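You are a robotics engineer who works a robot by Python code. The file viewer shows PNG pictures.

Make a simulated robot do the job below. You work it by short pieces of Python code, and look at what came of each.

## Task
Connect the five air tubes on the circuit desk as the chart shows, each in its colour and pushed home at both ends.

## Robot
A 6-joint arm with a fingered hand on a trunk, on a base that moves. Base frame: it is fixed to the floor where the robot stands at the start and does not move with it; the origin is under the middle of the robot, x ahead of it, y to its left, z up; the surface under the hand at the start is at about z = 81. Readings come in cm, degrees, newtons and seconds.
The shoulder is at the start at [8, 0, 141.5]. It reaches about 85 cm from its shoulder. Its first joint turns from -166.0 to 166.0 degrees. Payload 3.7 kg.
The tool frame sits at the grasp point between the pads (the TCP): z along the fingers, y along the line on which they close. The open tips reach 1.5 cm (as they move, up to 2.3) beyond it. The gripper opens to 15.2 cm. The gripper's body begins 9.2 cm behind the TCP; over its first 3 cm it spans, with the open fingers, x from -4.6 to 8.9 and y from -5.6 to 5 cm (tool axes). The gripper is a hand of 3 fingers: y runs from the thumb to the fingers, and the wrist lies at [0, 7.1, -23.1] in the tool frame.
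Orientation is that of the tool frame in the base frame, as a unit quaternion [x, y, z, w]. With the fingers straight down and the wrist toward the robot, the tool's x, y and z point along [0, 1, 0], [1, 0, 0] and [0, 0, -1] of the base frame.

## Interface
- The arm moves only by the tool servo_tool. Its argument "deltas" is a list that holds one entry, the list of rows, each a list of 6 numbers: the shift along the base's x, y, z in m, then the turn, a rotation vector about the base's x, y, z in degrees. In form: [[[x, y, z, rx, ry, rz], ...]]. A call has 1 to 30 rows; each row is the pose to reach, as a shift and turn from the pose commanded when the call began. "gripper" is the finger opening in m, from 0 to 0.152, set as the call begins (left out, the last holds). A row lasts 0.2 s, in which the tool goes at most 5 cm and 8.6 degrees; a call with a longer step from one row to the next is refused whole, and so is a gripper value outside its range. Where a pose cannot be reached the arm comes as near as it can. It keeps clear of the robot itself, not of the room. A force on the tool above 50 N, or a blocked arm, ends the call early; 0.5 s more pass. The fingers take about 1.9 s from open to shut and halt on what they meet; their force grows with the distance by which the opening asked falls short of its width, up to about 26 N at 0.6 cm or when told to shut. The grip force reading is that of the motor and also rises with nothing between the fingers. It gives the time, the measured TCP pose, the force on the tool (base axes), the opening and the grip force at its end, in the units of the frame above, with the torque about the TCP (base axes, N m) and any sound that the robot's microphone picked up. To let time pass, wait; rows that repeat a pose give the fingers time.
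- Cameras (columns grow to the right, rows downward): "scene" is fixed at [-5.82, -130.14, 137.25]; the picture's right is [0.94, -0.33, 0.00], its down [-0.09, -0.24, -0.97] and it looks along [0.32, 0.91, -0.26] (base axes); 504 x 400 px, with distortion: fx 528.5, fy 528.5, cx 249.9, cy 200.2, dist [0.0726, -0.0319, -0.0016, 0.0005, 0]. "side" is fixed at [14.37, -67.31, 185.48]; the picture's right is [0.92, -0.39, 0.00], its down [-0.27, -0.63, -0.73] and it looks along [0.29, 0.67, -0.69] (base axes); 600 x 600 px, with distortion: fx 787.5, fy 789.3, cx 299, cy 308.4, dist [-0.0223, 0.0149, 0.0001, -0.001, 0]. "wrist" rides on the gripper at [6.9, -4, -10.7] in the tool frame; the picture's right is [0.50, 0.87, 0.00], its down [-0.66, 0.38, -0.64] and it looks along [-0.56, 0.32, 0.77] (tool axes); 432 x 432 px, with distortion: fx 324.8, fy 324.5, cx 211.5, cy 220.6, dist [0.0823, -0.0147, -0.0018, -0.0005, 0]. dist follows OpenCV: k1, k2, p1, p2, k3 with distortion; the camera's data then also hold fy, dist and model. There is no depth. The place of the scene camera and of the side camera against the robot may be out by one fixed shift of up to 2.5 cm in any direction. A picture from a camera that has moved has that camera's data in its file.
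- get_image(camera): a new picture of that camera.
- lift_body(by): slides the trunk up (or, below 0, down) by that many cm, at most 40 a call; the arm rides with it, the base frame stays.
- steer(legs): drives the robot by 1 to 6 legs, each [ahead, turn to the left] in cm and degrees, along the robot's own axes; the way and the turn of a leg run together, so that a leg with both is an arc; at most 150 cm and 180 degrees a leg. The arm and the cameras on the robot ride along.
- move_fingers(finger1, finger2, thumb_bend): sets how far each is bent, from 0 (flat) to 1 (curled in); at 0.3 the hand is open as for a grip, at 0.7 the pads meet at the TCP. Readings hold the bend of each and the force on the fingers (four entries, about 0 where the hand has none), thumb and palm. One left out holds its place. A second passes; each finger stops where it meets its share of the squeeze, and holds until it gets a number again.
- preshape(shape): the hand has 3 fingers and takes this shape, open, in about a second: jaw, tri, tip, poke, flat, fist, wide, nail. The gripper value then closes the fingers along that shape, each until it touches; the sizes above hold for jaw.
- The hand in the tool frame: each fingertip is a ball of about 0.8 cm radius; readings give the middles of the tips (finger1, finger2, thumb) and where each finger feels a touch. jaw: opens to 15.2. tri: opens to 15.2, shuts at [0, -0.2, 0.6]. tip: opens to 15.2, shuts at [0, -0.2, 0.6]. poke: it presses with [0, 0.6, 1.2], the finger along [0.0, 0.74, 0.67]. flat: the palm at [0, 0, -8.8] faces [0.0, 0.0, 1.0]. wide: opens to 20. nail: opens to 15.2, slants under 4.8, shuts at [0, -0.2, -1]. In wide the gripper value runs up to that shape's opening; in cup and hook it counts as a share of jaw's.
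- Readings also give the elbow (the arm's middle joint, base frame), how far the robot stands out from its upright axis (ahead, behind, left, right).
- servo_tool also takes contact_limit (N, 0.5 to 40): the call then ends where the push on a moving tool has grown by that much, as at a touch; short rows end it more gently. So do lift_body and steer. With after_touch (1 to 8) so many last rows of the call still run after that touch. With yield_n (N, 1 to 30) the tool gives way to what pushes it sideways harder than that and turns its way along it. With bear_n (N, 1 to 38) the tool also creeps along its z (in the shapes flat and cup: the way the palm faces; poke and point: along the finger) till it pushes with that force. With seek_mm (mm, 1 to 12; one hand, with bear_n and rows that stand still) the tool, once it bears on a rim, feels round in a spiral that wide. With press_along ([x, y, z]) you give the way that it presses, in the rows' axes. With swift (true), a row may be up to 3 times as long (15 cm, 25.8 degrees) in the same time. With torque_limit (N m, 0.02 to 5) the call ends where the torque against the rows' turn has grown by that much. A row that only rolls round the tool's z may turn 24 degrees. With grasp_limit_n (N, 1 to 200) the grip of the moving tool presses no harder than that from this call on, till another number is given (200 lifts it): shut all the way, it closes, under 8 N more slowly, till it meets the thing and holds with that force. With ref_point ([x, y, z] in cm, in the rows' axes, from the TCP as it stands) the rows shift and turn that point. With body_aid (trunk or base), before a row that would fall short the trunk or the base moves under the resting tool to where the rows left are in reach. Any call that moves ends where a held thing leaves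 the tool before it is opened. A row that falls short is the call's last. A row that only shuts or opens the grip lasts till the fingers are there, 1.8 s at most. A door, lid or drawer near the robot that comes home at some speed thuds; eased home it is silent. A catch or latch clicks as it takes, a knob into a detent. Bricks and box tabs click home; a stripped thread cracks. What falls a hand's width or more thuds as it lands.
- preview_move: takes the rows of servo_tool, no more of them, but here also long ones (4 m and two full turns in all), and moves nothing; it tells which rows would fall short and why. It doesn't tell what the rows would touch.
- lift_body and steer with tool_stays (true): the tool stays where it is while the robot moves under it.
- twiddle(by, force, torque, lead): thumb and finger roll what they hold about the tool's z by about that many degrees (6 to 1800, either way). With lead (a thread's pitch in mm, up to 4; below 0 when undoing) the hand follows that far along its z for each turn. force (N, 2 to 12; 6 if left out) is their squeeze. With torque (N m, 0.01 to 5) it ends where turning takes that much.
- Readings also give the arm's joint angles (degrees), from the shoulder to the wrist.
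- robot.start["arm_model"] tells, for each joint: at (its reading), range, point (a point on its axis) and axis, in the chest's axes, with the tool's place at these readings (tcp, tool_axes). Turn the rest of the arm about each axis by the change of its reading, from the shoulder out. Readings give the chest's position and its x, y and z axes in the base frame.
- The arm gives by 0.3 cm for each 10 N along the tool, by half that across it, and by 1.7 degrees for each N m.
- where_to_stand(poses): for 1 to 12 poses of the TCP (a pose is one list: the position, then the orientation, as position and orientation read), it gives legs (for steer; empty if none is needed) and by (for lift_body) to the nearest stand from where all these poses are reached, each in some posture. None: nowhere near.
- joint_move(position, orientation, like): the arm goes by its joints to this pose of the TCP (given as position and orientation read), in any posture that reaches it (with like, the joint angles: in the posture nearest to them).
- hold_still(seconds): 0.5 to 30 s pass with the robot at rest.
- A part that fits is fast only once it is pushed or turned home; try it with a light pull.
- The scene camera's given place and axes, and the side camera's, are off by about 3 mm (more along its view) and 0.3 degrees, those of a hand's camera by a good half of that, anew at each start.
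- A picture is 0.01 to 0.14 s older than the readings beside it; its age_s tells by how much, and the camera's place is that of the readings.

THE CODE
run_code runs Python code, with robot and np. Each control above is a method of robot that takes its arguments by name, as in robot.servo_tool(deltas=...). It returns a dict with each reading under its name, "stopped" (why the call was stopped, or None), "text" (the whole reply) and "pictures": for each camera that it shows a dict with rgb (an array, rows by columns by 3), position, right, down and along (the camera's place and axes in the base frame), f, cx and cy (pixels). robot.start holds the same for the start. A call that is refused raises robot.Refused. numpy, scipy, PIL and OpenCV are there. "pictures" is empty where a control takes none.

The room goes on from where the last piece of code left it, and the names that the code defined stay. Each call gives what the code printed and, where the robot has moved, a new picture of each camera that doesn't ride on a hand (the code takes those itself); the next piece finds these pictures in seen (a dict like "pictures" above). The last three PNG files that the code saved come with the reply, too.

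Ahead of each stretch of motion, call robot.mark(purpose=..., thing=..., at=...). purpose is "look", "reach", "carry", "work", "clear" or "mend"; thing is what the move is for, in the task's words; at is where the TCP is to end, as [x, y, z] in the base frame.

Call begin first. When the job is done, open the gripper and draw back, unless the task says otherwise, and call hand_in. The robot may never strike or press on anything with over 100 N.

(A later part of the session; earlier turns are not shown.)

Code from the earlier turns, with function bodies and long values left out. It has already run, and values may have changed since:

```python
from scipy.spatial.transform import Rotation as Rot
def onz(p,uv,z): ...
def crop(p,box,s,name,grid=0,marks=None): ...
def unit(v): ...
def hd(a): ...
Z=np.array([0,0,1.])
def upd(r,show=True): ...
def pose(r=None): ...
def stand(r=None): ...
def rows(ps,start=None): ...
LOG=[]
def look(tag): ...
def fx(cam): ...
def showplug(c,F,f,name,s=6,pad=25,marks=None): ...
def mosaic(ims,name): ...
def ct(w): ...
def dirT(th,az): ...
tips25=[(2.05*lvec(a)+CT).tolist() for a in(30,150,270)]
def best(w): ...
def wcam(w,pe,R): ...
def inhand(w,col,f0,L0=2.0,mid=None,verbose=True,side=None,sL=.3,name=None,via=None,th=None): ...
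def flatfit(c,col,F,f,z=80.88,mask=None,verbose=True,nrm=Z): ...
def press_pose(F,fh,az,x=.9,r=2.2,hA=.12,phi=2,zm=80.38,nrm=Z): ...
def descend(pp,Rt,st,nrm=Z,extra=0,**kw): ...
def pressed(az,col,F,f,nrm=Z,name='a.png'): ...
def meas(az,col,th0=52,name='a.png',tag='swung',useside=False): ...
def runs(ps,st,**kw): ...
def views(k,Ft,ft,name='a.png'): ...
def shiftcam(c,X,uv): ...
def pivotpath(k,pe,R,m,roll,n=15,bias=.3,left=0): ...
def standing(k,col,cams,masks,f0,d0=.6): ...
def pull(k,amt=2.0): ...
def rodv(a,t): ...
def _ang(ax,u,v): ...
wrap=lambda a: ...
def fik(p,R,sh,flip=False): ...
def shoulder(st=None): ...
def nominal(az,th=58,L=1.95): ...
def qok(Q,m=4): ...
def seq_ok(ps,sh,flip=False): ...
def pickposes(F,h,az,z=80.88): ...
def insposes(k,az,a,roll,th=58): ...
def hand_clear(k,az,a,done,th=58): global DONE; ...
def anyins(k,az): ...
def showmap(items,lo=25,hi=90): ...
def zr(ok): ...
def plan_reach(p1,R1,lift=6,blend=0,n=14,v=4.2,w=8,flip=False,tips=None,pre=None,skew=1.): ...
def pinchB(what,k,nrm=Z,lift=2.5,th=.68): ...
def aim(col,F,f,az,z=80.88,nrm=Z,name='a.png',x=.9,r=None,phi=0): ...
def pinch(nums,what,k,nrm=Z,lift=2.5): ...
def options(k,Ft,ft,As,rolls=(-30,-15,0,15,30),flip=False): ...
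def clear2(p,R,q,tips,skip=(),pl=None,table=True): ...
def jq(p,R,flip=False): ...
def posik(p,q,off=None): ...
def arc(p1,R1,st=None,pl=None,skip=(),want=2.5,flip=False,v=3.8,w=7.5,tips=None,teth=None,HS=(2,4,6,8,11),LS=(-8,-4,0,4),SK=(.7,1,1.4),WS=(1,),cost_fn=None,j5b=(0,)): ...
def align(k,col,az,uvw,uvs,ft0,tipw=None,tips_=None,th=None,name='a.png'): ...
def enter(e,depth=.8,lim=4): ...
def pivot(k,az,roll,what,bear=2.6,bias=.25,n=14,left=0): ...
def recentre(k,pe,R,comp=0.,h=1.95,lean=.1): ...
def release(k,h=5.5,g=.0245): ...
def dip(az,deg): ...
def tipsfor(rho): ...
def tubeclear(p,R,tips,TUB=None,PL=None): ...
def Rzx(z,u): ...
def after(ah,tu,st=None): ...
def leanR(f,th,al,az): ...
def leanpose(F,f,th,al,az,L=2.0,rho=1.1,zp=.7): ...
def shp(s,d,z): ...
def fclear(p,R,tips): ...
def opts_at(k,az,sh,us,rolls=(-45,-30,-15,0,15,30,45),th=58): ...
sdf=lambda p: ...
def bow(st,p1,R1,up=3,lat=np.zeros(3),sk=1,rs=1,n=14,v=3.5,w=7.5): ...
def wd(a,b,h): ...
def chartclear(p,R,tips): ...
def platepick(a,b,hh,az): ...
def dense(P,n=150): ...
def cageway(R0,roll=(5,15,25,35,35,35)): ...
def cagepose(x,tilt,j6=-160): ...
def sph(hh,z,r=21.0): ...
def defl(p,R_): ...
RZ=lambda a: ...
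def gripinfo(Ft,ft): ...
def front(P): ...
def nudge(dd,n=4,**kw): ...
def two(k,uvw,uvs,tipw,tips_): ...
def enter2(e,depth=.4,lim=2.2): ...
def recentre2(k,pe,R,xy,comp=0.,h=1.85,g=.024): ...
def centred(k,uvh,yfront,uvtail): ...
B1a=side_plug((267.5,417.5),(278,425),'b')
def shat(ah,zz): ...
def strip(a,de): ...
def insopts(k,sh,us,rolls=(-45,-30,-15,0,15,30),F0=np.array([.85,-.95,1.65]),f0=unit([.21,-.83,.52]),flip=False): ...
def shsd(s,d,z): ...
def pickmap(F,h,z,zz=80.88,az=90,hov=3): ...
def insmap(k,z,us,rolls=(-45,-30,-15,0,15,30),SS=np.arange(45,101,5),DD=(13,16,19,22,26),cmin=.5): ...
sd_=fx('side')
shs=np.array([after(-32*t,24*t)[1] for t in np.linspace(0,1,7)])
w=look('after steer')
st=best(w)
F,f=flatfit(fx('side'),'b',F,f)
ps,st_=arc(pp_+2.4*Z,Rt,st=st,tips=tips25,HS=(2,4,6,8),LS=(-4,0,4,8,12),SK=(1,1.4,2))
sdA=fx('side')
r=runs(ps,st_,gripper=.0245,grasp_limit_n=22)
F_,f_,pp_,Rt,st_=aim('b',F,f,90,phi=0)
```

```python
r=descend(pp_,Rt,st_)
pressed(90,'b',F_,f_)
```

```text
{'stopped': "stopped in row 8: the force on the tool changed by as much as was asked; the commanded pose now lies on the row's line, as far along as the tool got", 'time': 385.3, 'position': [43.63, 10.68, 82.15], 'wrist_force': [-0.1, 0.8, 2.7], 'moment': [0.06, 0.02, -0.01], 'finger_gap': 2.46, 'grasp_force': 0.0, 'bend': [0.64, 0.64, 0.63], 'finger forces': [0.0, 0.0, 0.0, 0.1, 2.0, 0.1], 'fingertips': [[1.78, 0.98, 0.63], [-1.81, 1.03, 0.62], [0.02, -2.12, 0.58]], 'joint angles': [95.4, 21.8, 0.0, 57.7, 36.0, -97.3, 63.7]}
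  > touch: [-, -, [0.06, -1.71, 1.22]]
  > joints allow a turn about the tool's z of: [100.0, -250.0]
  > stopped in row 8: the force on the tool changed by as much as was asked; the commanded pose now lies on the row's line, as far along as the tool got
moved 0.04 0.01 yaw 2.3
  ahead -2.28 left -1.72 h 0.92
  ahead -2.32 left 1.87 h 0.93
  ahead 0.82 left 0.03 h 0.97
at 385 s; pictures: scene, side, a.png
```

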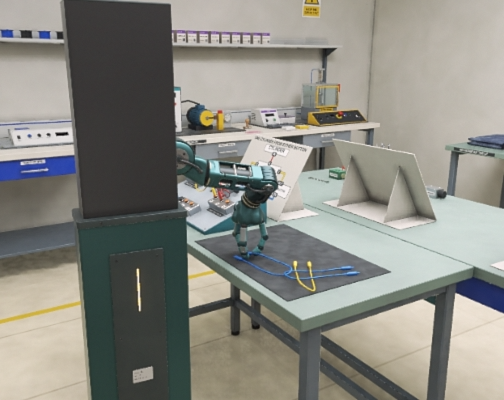

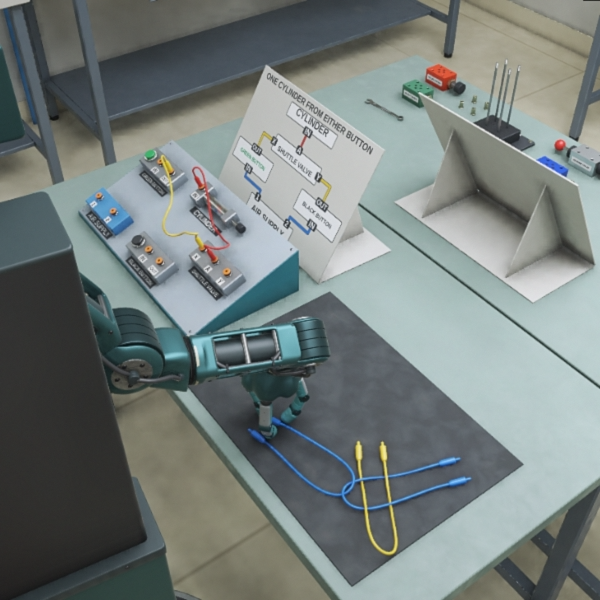

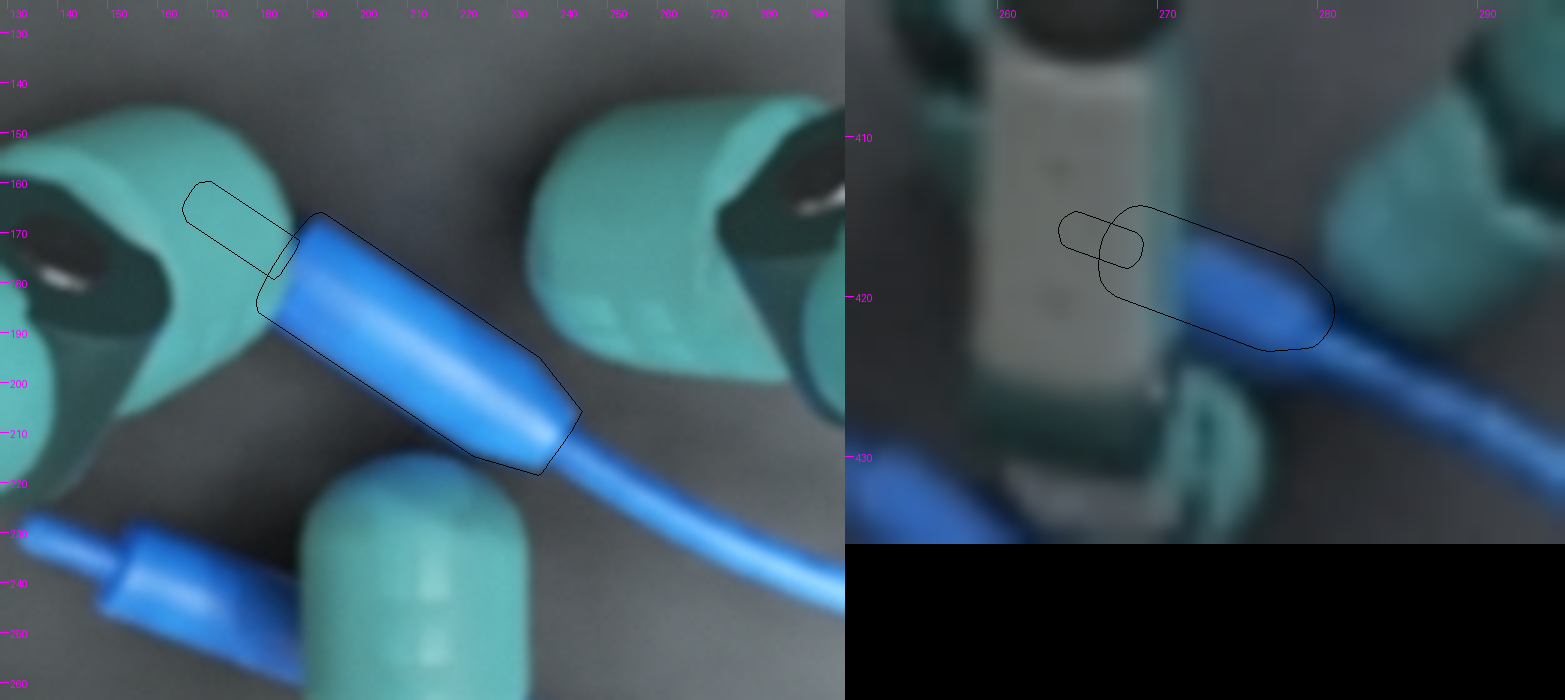

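```python
r=pinch(dict(finger1=.683,finger2=.722),'first blue tube to AIR SUPPLY 1','S1')
```

```text
{'stopped': None, 'time': 386.5, 'position': [43.82, 10.52, 82.16], 'wrist_force': [-0.3, 0.4, 2.3], 'moment': [0.06, 0.03, 0.01], 'finger_gap': 1.62, 'grasp_force': 10.2, 'bend': [0.67, 0.69, 0.64], 'finger forces': [8.3, 9.6, 0.0, 0.0, 3.3, 0.1], 'fingertips': [[1.2, 0.65, 0.71], [-0.92, 0.49, 0.58], [-0.03, -2.16, 0.73]], 'joint angles': [95.5, 21.9, 0.0, 57.6, 36.0, -97.4, 63.6]}
  > mean force: [-0.34, 0.81, 2.16]
  > touch: [[0.58, 0.74, 0.75], [-0.39, 0.55, 0.66], [-0.05, -1.81, 1.23]]
{'stopped': None, 'time': 387.6, 'position': [43.76, 10.77, 84.32], 'wrist_force': [-0.6, -0.9, -0.3], 'moment': [0.0, -0.03, 0.0], 'finger_gap': 1.87, 'grasp_force': 9.9, 'bend': [0.64, 0.73, 0.64], 'finger forces': [9.7, 9.7, 0.0, 0.0, 0.0, 0.1], 'fingertips': [[1.58, 0.94, 0.76], [-0.27, 0.18, 0.33], [0.0, -2.09, 0.61]], 'joint angles': [95.3, 20.4, 0.0, 65.2, 36.6, -102.2, 67.4]}
  > touch: [[1.14, 0.78, 0.72], [0.21, 0.39, 0.33], -]
  > joints allow a turn about the tool's z of: [100.0, -40.0]
at 388 s; pictures: scene, side, b.png
```

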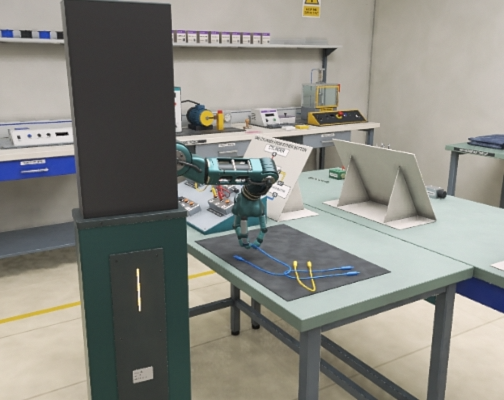

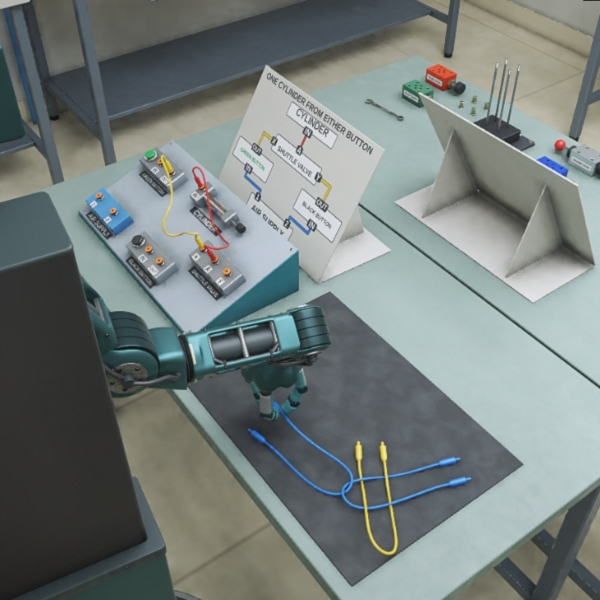

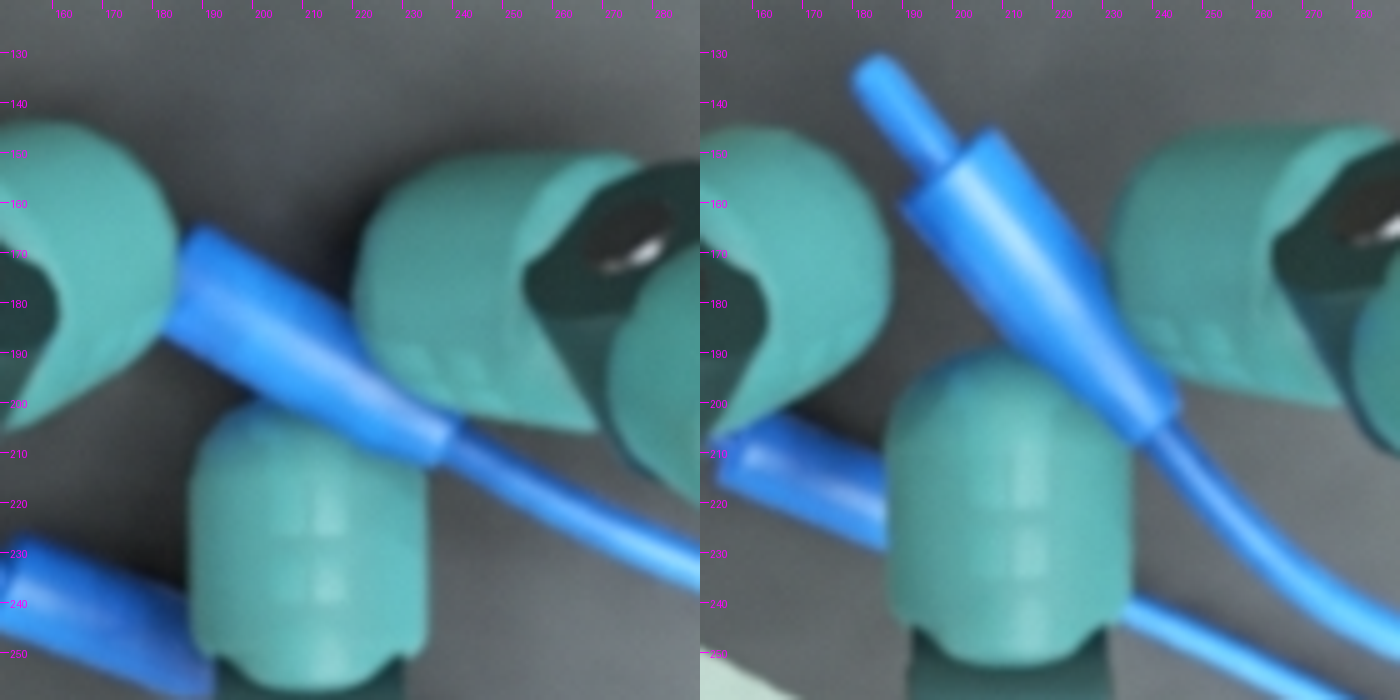

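```python
ims=[]
for i,w in enumerate(LOG):
    if w['tag'] in('lifted','swung','pinched'): print(i,w['tag'],w['tips'])
Ft,ft=meas(90,'b',75,tag='lifted2');gripinfo(Ft,ft)
```

```text
20 pinched [[1.27, 0.68, 0.68], [-1.8, 0.95, 0.71], [-0.05, -1.15, 0.79]]
21 lifted [[1.78, 0.99, 0.88], [-1.72, 0.99, 0.65], [-0.01, -0.12, 0.09]]
26 pinched [[1.21, 0.7, 0.76], [-1.91, 1.1, 0.72], [0.07, -1.41, 0.56]]
27 lifted [[1.21, 0.7, 0.76], [-1.99, 1.04, 0.74], [0.06, -1.23, 0.69]]
28 swung [[1.21, 0.7, 0.76], [-1.76, 0.95, 0.85], [0.07, -1.37, 0.59]]
29 swung [[1.21, 0.7, 0.76], [-1.61, 0.88, 1.03], [0.04, -1.15, 0.6]]
30 swung [[0.9, 0.5, 0.6], [-0.87, 0.46, 0.69], [0.06, -1.4, 0.72]]
31 swung [[0.78, 0.41, 0.52], [-0.35, 0.3, 0.36], [0.0, -1.19, 0.58]]
35 pinched [[1.15, 0.56, 0.61], [-1.93, 1.05, 0.58], [0.02, -1.28, 0.77]]
36 swung [[1.07, 0.61, 0.54], [-1.21, 0.75, 0.76], [-0.02, -1.52, 0.7]]
52 pinched [[1.99, 1.13, 0.69], [-1.01, 0.62, 0.63], [0.02, -1.35, 0.66]]
53 lifted [[1.99, 1.13, 0.69], [-0.79, 0.47, 0.44], [0.02, -1.41, 0.72]]
54 swung [[1.43, 0.83, 0.77], [-0.7, 0.39, 0.39], [0.02, -1.55, 0.75]]
55 swung [[1.31, 0.65, 0.7], [-0.79, 0.51, 0.51], [-0.02, -1.31, 0.76]]
66 pinched [[1.14, 0.6, 0.87], [-1.09, 0.58, 0.91], [0.03, -2.05, 0.62]]
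67 lifted [[1.12, 0.6, 0.78], [-1.01, 0.48, 0.97], [0.03, -2.05, 0.62]]
68 swung [[1.01, 0.59, 0.74], [-1.12, 0.63, 0.99], [0.02, -0.82, 0.5]]
82 pinched [[1.13, 0.63, 0.91], [-1.01, 0.53, 0.78], [0.1, -2.11, 0.57]]
83 lifted [[1.09, 0.51, 0.79], [-1.12, 0.54, 0.89], [0.1, -2.11, 0.57]]
84 swung [[0.94, 0.6, 0.68], [-1.0, 0.69, 0.64], [0.06, -1.77, 0.85]]
85 swung [[0.94, 0.6, 0.68], [-1.0, 0.69, 0.64], [0.06, -1.77, 0.85]]
86 swung [[0.8, 0.39, 0.58], [-0.79, 0.39, 0.58], [0.03, -1.0, 0.52]]
91 pinched [[1.23, 0.69, 0.69], [-1.06, 0.54, 0.66], [0.0, -2.15, 0.56]]
92 lifted [[1.27, 0.65, 0.66], [-0.9, 0.51, 0.6], [0.0, -2.15, 0.56]]
93 swung [[1.48, 0.85, 0.82], [-0.84, 0.41, 0.58], [-0.02, -1.36, 0.6]]
94 swung [[1.34, 0.83, 0.89], [-0.85, 0.46, 0.67], [0.02, -1.18, 0.58]]
105 pinched [[1.75, 1.11, 0.59], [-0.96, 0.52, 0.68], [0.0, -1.33, 0.76]]
106 lifted [[1.86, 1.15, 0.7], [-0.96, 0.52, 0.68], [0.0, -1.33, 0.76]]
110 pinched [[1.77, 1.12, 0.68], [-0.8, 0.55, 0.43], [-0.08, -1.49, 0.57]]
111 lifted [[1.76, 0.98, 0.74], [-0.6, 0.34, 0.35], [-0.03, -1.6, 0.74]]
112 swung [[1.3, 0.75, 0.67], [-0.51, 0.21, 0.29], [-0.01, -1.68, 0.82]]
113 swung [[1.21, 0.73, 0.79], [-0.52, 0.34, 0.44], [0.01, -1.54, 0.78]]
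122 pinched [[1.42, 0.81, 0.78], [-1.54, 0.85, 0.76], [-0.03, -1.43, 0.64]]
123 pinched [[1.49, 0.79, 0.78], [-1.54, 0.85, 0.76], [-0.14, -0.95, 0.36]]
124 swung [[1.15, 0.55, 0.72], [-1.54, 0.85, 0.76], [-0.04, -1.3, 0.67]]
125 swung [[0.88, 0.49, 0.57], [-1.1, 0.65, 0.67], [0.0, -1.41, 0.81]]
126 swung [[0.11, 0.08, 0.21], [-1.1, 0.65, 0.67], [-0.01, -1.7, 1.01]]
145 pinched [[1.12, 0.7, 0.7], [-1.02, 0.54, 0.69], [0.0, -2.08, 0.65]]
146 lifted [[1.28, 0.63, 0.76], [-0.81, 0.47, 0.61], [-0.11, -2.01, 0.58]]
147 swung [[1.33, 0.79, 0.84], [-0.81, 0.47, 0.61], [0.0, -1.53, 0.84]]
148 swung [[1.33, 0.79, 0.84], [-0.78, 0.52, 0.47], [-0.01, -1.98, 1.02]]
149 swung [[1.67, 0.97, 0.86], [0.49, -0.31, -0.3], [0.04, -2.75, 0.9]]
153 pinched [[1.23, 0.7, 0.7], [-0.85, 0.48, 0.64], [0.03, -2.1, 0.54]]
154 lifted [[1.45, 0.85, 0.62], [-0.75, 0.42, 0.63], [0.03, -2.1, 0.54]]
155 swung [[1.45, 0.85, 0.62], [-0.75, 0.42, 0.63], [0.03, -2.1, 0.54]]
156 swung [[1.5, 0.76, 0.85], [-0.72, 0.38, 0.65], [0.06, -1.0, 0.71]]
169 pinched [[1.2, 0.65, 0.71], [-0.92, 0.49, 0.58], [-0.03, -2.16, 0.73]]
170 lifted [[1.58, 0.94, 0.76], [-0.27, 0.18, 0.33], [0.0, -2.09, 0.61]]
mid [0.67 0.58 0.53] via None
F [ 0.83 -1.56  0.96] tip [ 0.81 -2.4   1.12] theta 78.8 az -91.4 L 2.19 off [-0.21  0.   -0.  ]
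ahead of sleeve front -2.51 lateral 0.75
ahead of sleeve front -1.80 lateral 1.17
ahead of sleeve front 0.47 lateral 0.93
at 388 s; pictures: a.png
```

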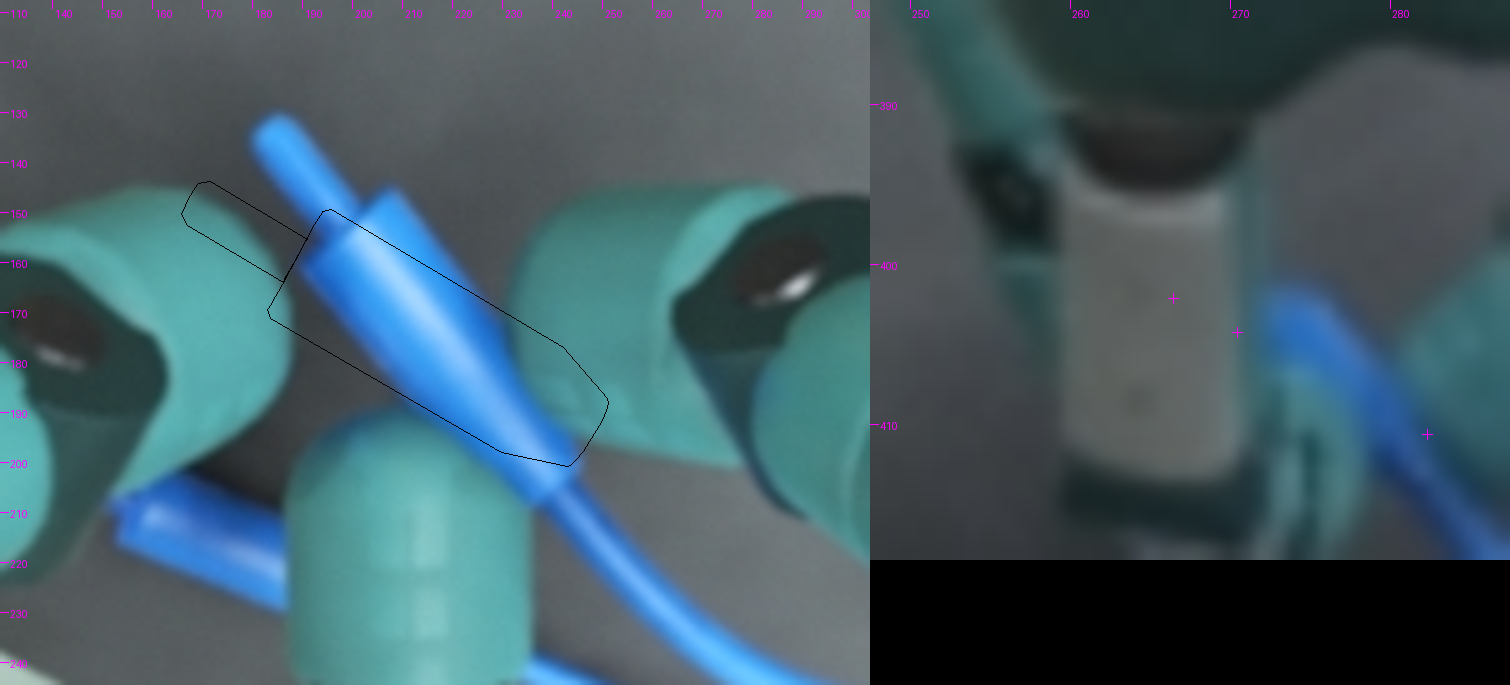

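```python
w=LOG[-1]
for th0,az0_ in((75,-65),(65,-70),(85,-60)):
    Ft,ft=inhand(w,'b',dirT(th0,az0_),2.1,np.array([.67,.58,.53]))
gripinfo(Ft,ft)
mosaic([showplug(ct(w),Ft,ft,None,4,35)]+[crop(LOG[i],(150,120,290,260),4,None,10) for i in(154,156)],'a.png')
mosaic([crop(LOG[i],(150,120,290,260),3,None,10) for i in(92,93,146,147)],'b.png')
```

```text
F [ 1.71 -1.55  0.1 ] tip [ 2.07 -2.32  0.1 ] theta 90.4 az -65.0 L 2.37 off [-0.04 -0.02  0.41]
F [ 1.71 -1.55  0.1 ] tip [ 2.07 -2.32  0.1 ] theta 90.5 az -65.0 L 2.37 off [-0.03 -0.02  0.41]
F [ 1.71 -1.55  0.1 ] tip [ 2.07 -2.32  0.1 ] theta 90.4 az -65.0 L 2.37 off [-0.04 -0.02  0.41]
ahead of sleeve front -2.31 lateral 1.13
ahead of sleeve front -2.40 lateral 1.08
ahead of sleeve front -0.23 lateral 1.85
at 388 s; pictures: a.png, b.png
```

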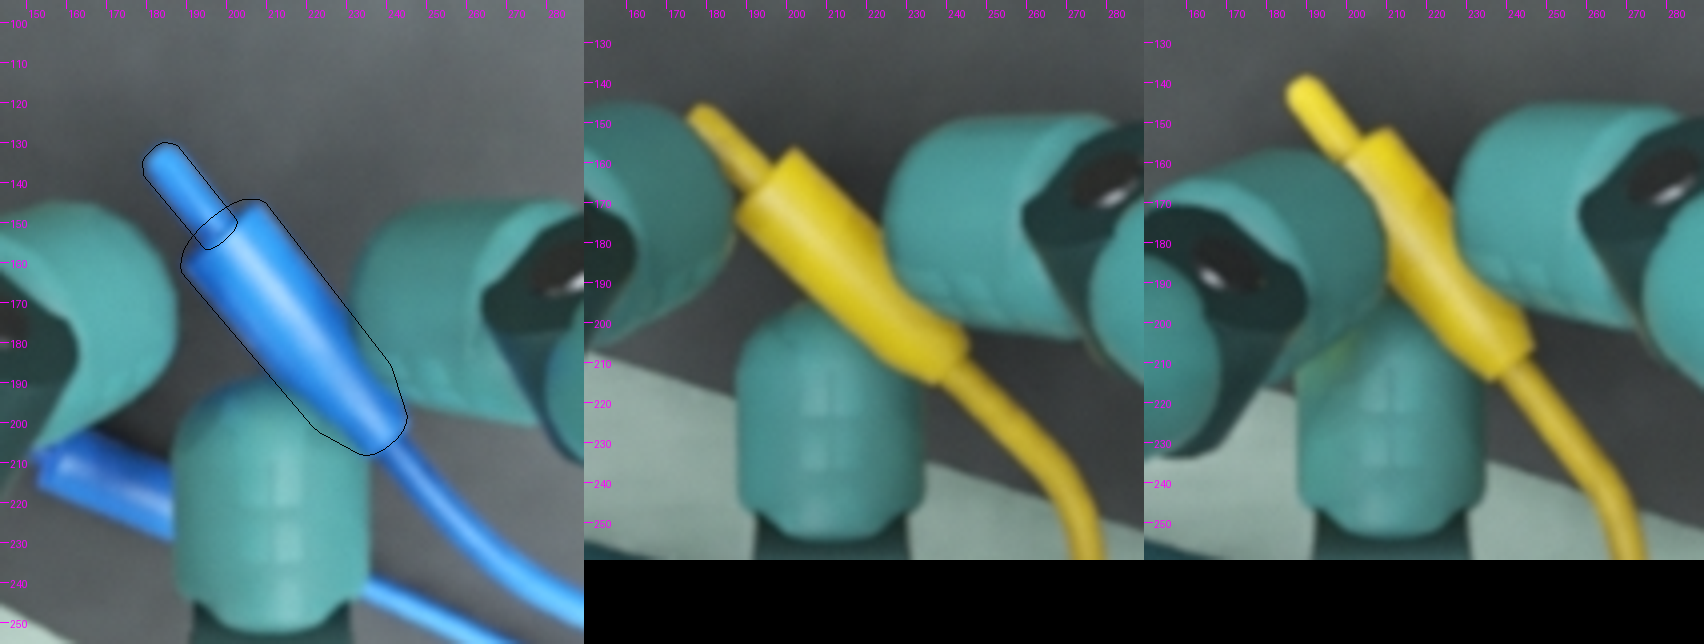

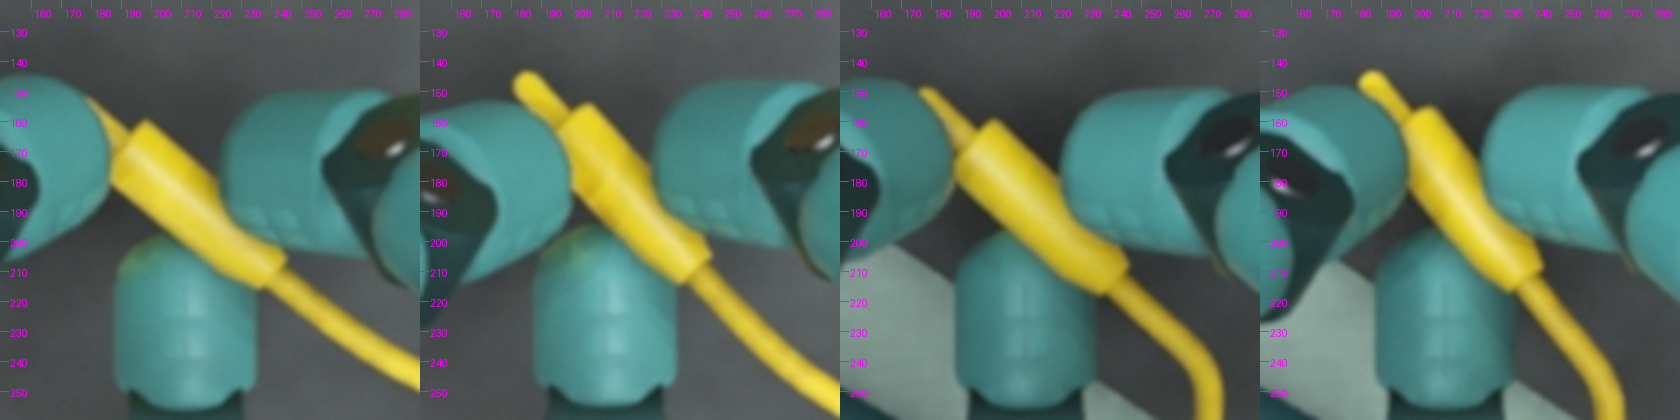

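```python
robot.mark(purpose='mend',thing='first plug of the first blue tube',at=(pose()[0]-2.1*Z).tolist())
r=upd(robot.servo_tool(deltas=[[[0,0,-h/100,0,0,0] for h in(.5,1.2,1.8,2.1,2.2)]],contact_limit=2.5))
pe,R=best(look('set'));Fw=pe+R@Ft;fw=R@ft
r=upd(robot.servo_tool(deltas=[[[0,0,h/100,0,0,0] for h in(0,0,.1,.7,1.5,2.0,2.2)]],gripper=.0245,grasp_limit_n=22))
crop(look('reopened'),(110,80,330,290),4,'a.png',10);print(Fw,fw)
```

```text
{'stopped': None, 'time': 389.1, 'position': [43.92, 10.59, 82.1], 'wrist_force': [-0.4, 0.6, -0.8], 'moment': [-0.02, -0.03, 0.0], 'finger_gap': 1.88, 'grasp_force': 9.8, 'bend': [0.64, 0.73, 0.64], 'finger forces': [10.0, 9.9, 0.0, 0.0, 0.1, 0.0], 'fingertips': [[1.58, 0.94, 0.76], [-0.27, 0.18, 0.33], [0.0, -2.09, 0.61]], 'joint angles': [95.4, 22.0, 0.0, 57.6, 35.9, -97.5, 63.8]}
  > touch: [[1.1, 0.67, 0.64], [0.16, 0.38, 0.42], -]
  > joints allow a turn about the tool's z of: [100.0, -250.0]
{'stopped': None, 'time': 390.8, 'position': [43.75, 10.67, 84.58], 'wrist_force': [-0.8, 0.2, 0.0], 'moment': [0.01, 0.01, 0.0], 'finger_gap': 2.45, 'grasp_force': 0.2, 'bend': [0.63, 0.64, 0.64], 'finger forces': [0.1, 0.0, 0.0, 0.0, 0.0, 0.0], 'fingertips': [[1.77, 1.12, 0.68], [-1.65, 1.1, 0.6], [0.0, -2.09, 0.61]], 'joint angles': [95.3, 20.3, 0.0, 65.8, 36.7, -102.6, 67.7]}
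  > joints allow a turn about the tool's z of: [100.0, -40.0]
[44.78 12.73 82.  ] [0.02 1.   0.01]
at 391 s; pictures: scene, side, a.png
```

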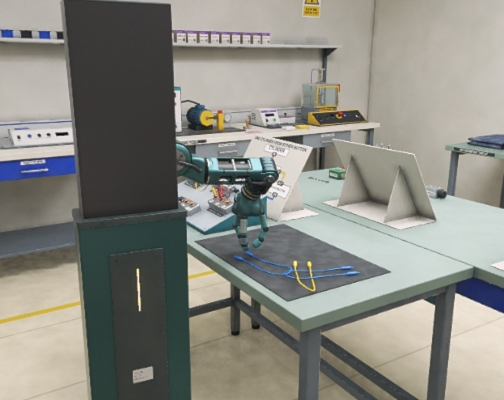

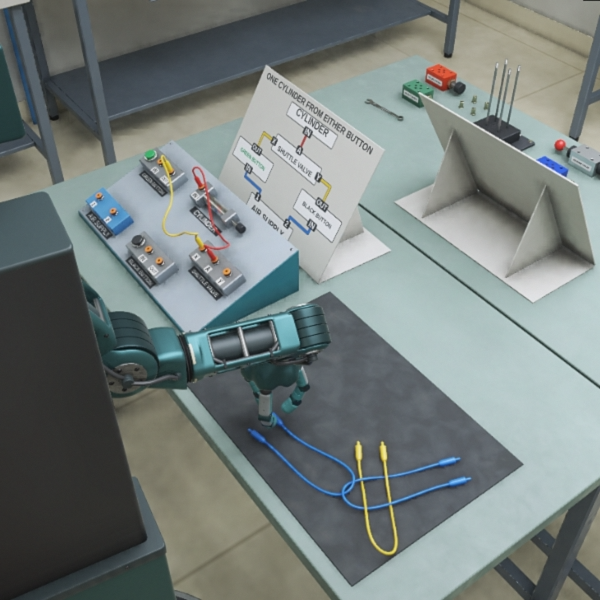

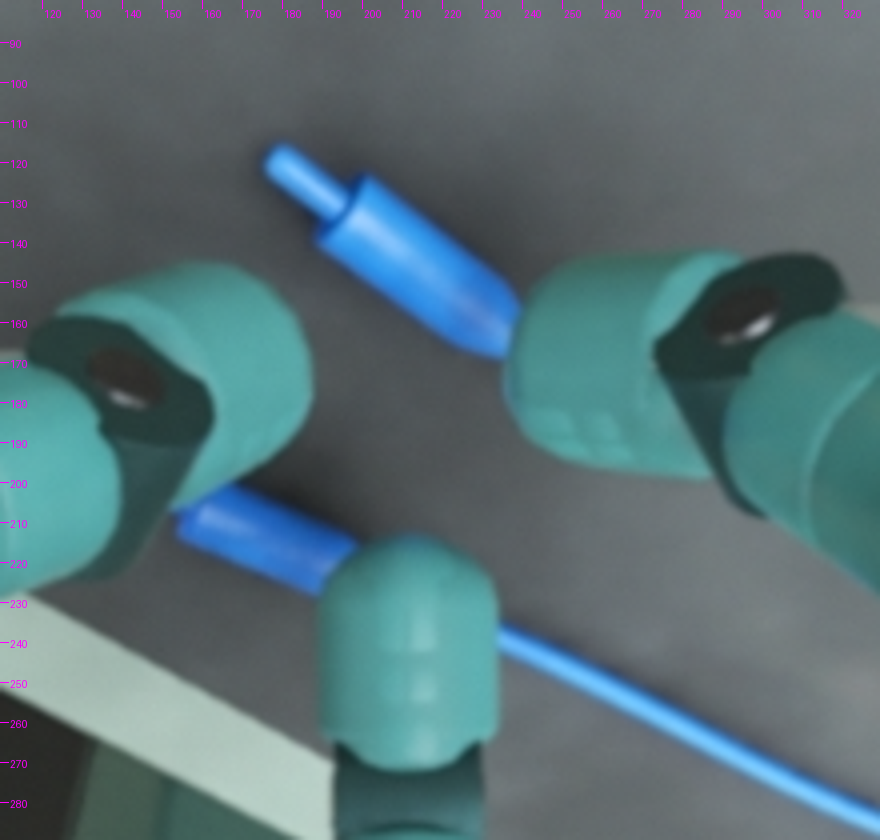

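```python
w=LOG[-1];pe,R=best(w);c=wcam(w,pe,R)
a=onz(c,(195,131),80.88);b=onz(c,(236,163),80.88)
F_,f_,pp_,Rt,st_=aim('b',a,unit(a-b),90,phi=0)
```

```text
F [43.94 12.45 80.88] f [-24.57  96.93  -0.19] head 104.2 rms 0.81 {}
shift [ 0.52  0.6  -2.36] turn [ 0.03  0.23 -9.61]
at 391 s; pictures: a.png
```

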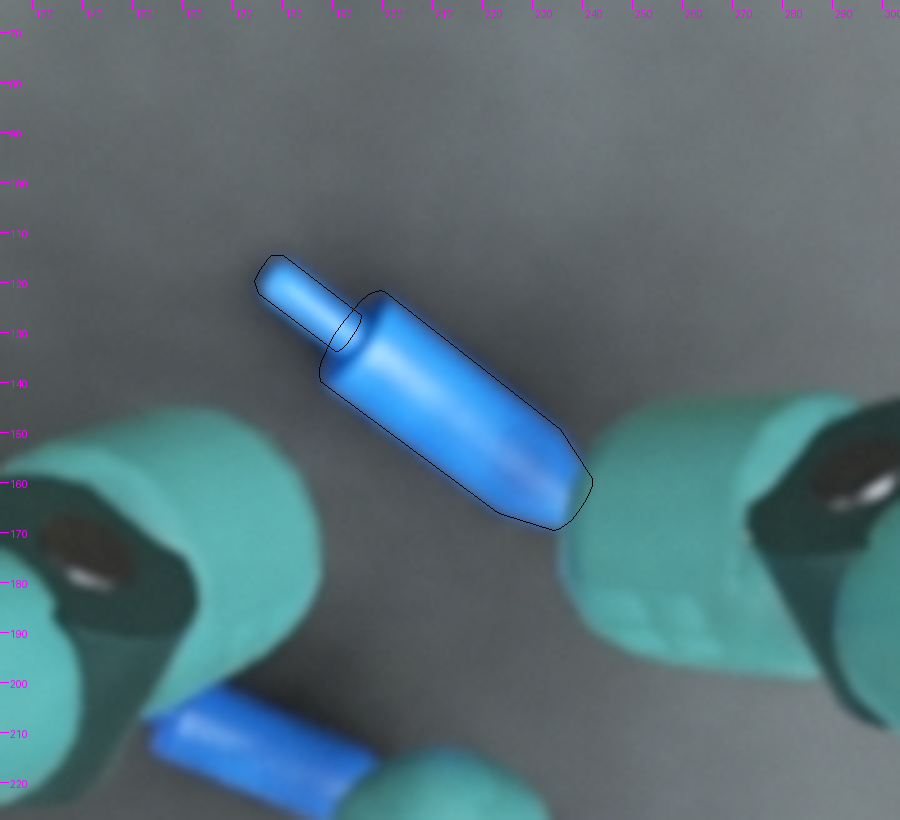

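```python
def descend(pp,Rt,st,nrm=Z,extra=0,**kw):
    h0=(st[0]-pp)@nrm;rv=Rot.from_matrix(Rt@st[1].T).as_rotvec();an=np.degrees(np.linalg.norm(rv));lat=st[0]-pp-h0*nrm
    n=max(int(np.ceil(an/6)),2 if h0>3 else 1);ps=[]
    for i in range(1,n+1):
        t=i/n;ps.append((pp+lat*(1-t)+(h0+((h0+1)/2 -h0)*t)*nrm,Rot.from_rotvec(rv*t).as_matrix()@st[1]))
    ps+=[(pp+h*nrm,Rt) for h in[1.0,.6,.3,.1,-.1,-.3,-.45]+([-.45-extra] if extra else [])]
    return upd(robot.servo_tool(deltas=[rows(ps,st)],contact_limit=3,**kw))
pp_,Rt=press_pose(F_,f_,90,x=.96,r=2.09,phi=0)
robot.mark(purpose='reach',thing='first plug of the first blue tube',at=pp_.tolist())
r=descend(pp_,Rt,st_)
pressed(90,'b',F_,f_)
```

```text
{'stopped': "stopped in row 9: the force on the tool changed by as much as was asked; the commanded pose now lies on the row's line, as far along as the tool got", 'time': 393.4, 'position': [44.42, 11.5, 82.04], 'wrist_force': [0.3, 0.5, 2.0], 'moment': [0.02, 0.03, -0.02], 'finger_gap': 2.42, 'grasp_force': 0.1, 'bend': [0.63, 0.64, 0.64], 'finger forces': [0.1, 0.1, 0.0, 0.0, 2.0, 0.1], 'fingertips': [[1.81, 1.04, 0.57], [-1.65, 1.1, 0.6], [0.0, -2.09, 0.61]], 'joint angles': [95.0, 21.2, 0.0, 58.4, 38.6, -91.9, 71.9]}
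  > touch: [-, -, [-0.08, -1.78, 1.33]]
  > joints allow a turn about the tool's z of: [90.0, -260.0]
  > stopped in row 9: the force on the tool changed by as much as was asked; the commanded pose now lies on the row's line, as far along as the tool got
moved 0.15 -0.31 yaw 2.5
  ahead -2.24 left -1.65 h 0.73
  ahead -2.31 left 1.81 h 0.72
  ahead 0.89 left 0.16 h 0.71
at 394 s; pictures: scene, side, a.png
```

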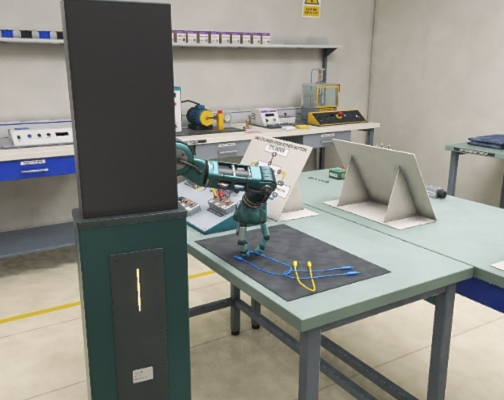

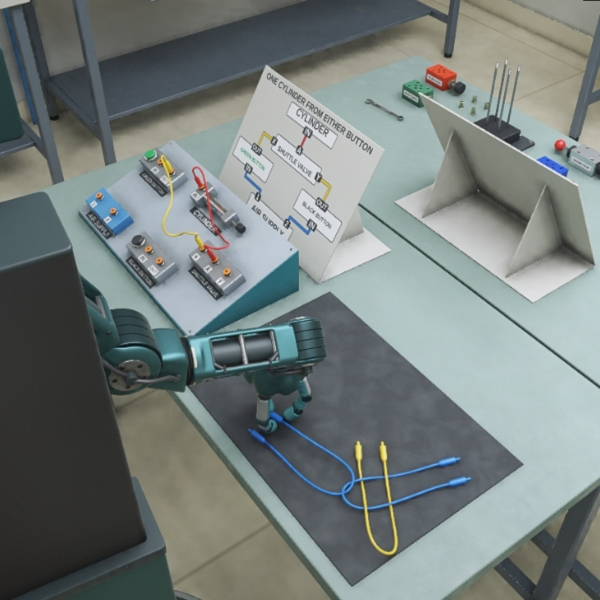

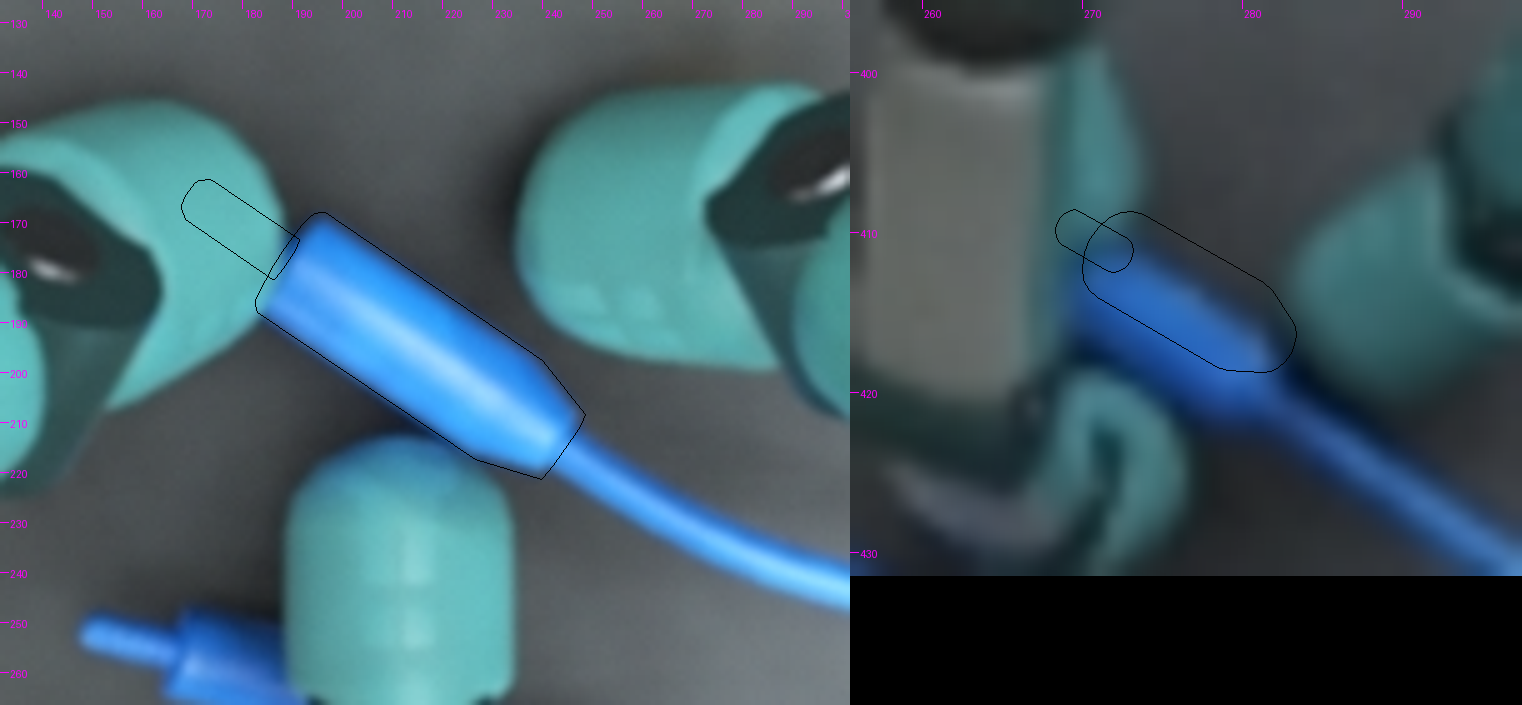

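```python
r=pinch(dict(finger1=.683,finger2=.703),'first blue tube to AIR SUPPLY 1','S1')
```

```text
{'stopped': None, 'time': 394.9, 'position': [44.33, 11.3, 82.04], 'wrist_force': [-2.1, 0.6, 2.9], 'moment': [0.04, 0.04, 0.03], 'finger_gap': 1.51, 'grasp_force': 10.3, 'bend': [0.67, 0.68, 0.64], 'finger forces': [8.1, 10.7, 0.1, 0.0, 1.9, 0.0], 'fingertips': [[1.15, 0.68, 0.69], [-1.1, 0.65, 0.83], [-0.02, -2.12, 0.69]], 'joint angles': [95.1, 21.1, 0.0, 58.8, 38.5, -92.2, 72.0]}
  > mean force: [-0.89, 0.53, 2.41]
  > touch: [[0.61, 0.67, 0.78], [-0.39, 0.55, 0.86], [0.01, -1.83, 1.34]]
{'stopped': None, 'time': 396.0, 'position': [44.33, 11.23, 84.32], 'wrist_force': [0.2, 0.0, 0.0], 'moment': [-0.04, 0.0, 0.0], 'finger_gap': 1.51, 'grasp_force': 7.0, 'bend': [0.66, 0.69, 0.64], 'finger forces': [7.0, 7.3, 0.0, 0.0, 0.7, 0.0], 'fingertips': [[1.28, 0.69, 0.78], [-0.84, 0.46, 0.65], [-0.02, -2.02, 0.65]], 'joint angles': [95.1, 19.7, 0.0, 66.0, 38.8, -96.8, 75.6]}
  > touch: [[0.74, 0.72, 0.74], [-0.28, 0.5, 0.62], [0.14, -1.4, 0.9]]
  > joints allow a turn about the tool's z of: [90.0, -260.0]
at 396 s; pictures: scene, side, b.png
```

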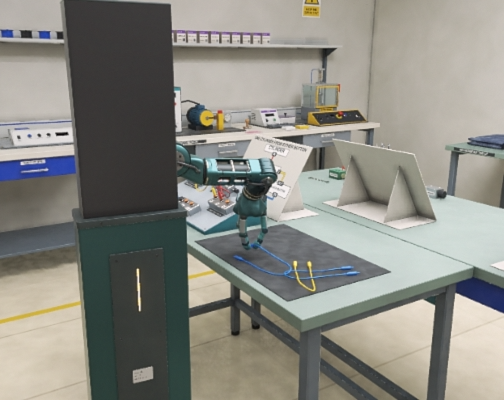

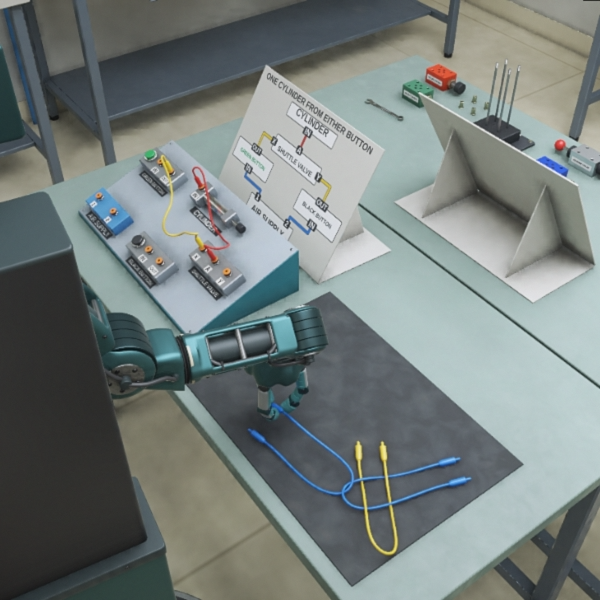

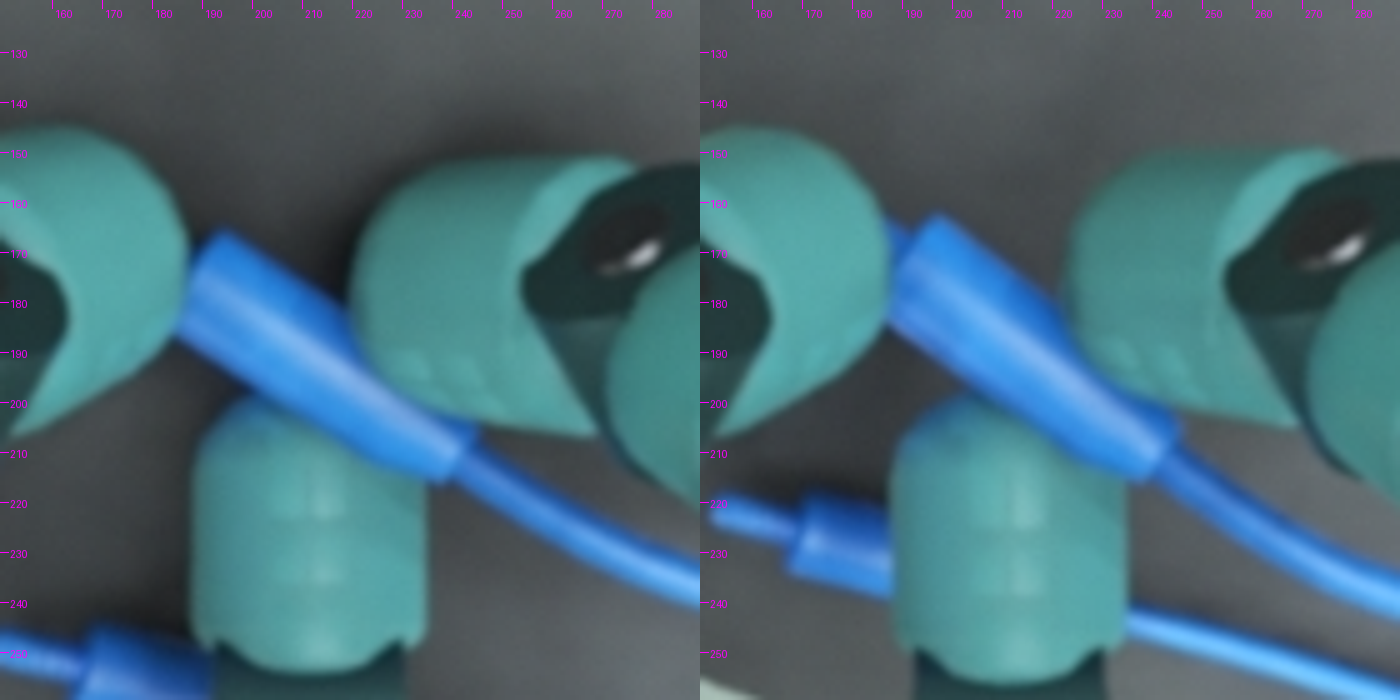

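```python
r=upd(robot.move_fingers(thumb_bend=.687))
Ft,ft=meas(90,'b',56);gripinfo(Ft,ft)
```

```text
{'stopped': None, 'time': 396.9, 'position': [44.33, 11.29, 84.38], 'wrist_force': [-0.7, -0.1, -0.8], 'moment': [-0.01, 0.01, 0.03], 'finger_gap': 0.82, 'grasp_force': 8.9, 'bend': [0.67, 0.69, 0.69], 'finger forces': [7.8, 7.8, 0.1, 0.1, 1.4, 0.0], 'fingertips': [[1.3, 0.7, 0.64], [-0.93, 0.49, 0.81], [0.04, -1.23, 0.74]], 'joint angles': [95.1, 19.8, 0.0, 66.1, 38.8, -96.9, 75.7]}
  > mean force: [0.07, -0.05, -0.06]
  > touch: [[0.69, 0.66, 0.69], [-0.24, 0.57, 0.63], [0.17, -0.82, 1.28]]
mid [0.22 0.61 0.66] via [ 0.25 -0.55  1.63]
F [ 0.5  -0.85  1.7 ] tip [ 0.65 -1.52  2.2 ] theta 53.8 az -77.8 L 1.82 off [0.03 0.03 0.04]
ahead of sleeve front -1.71 lateral 1.11
ahead of sleeve front -1.83 lateral 1.14
ahead of sleeve front -0.35 lateral 1.07
at 397 s; pictures: scene, side, a.png
```

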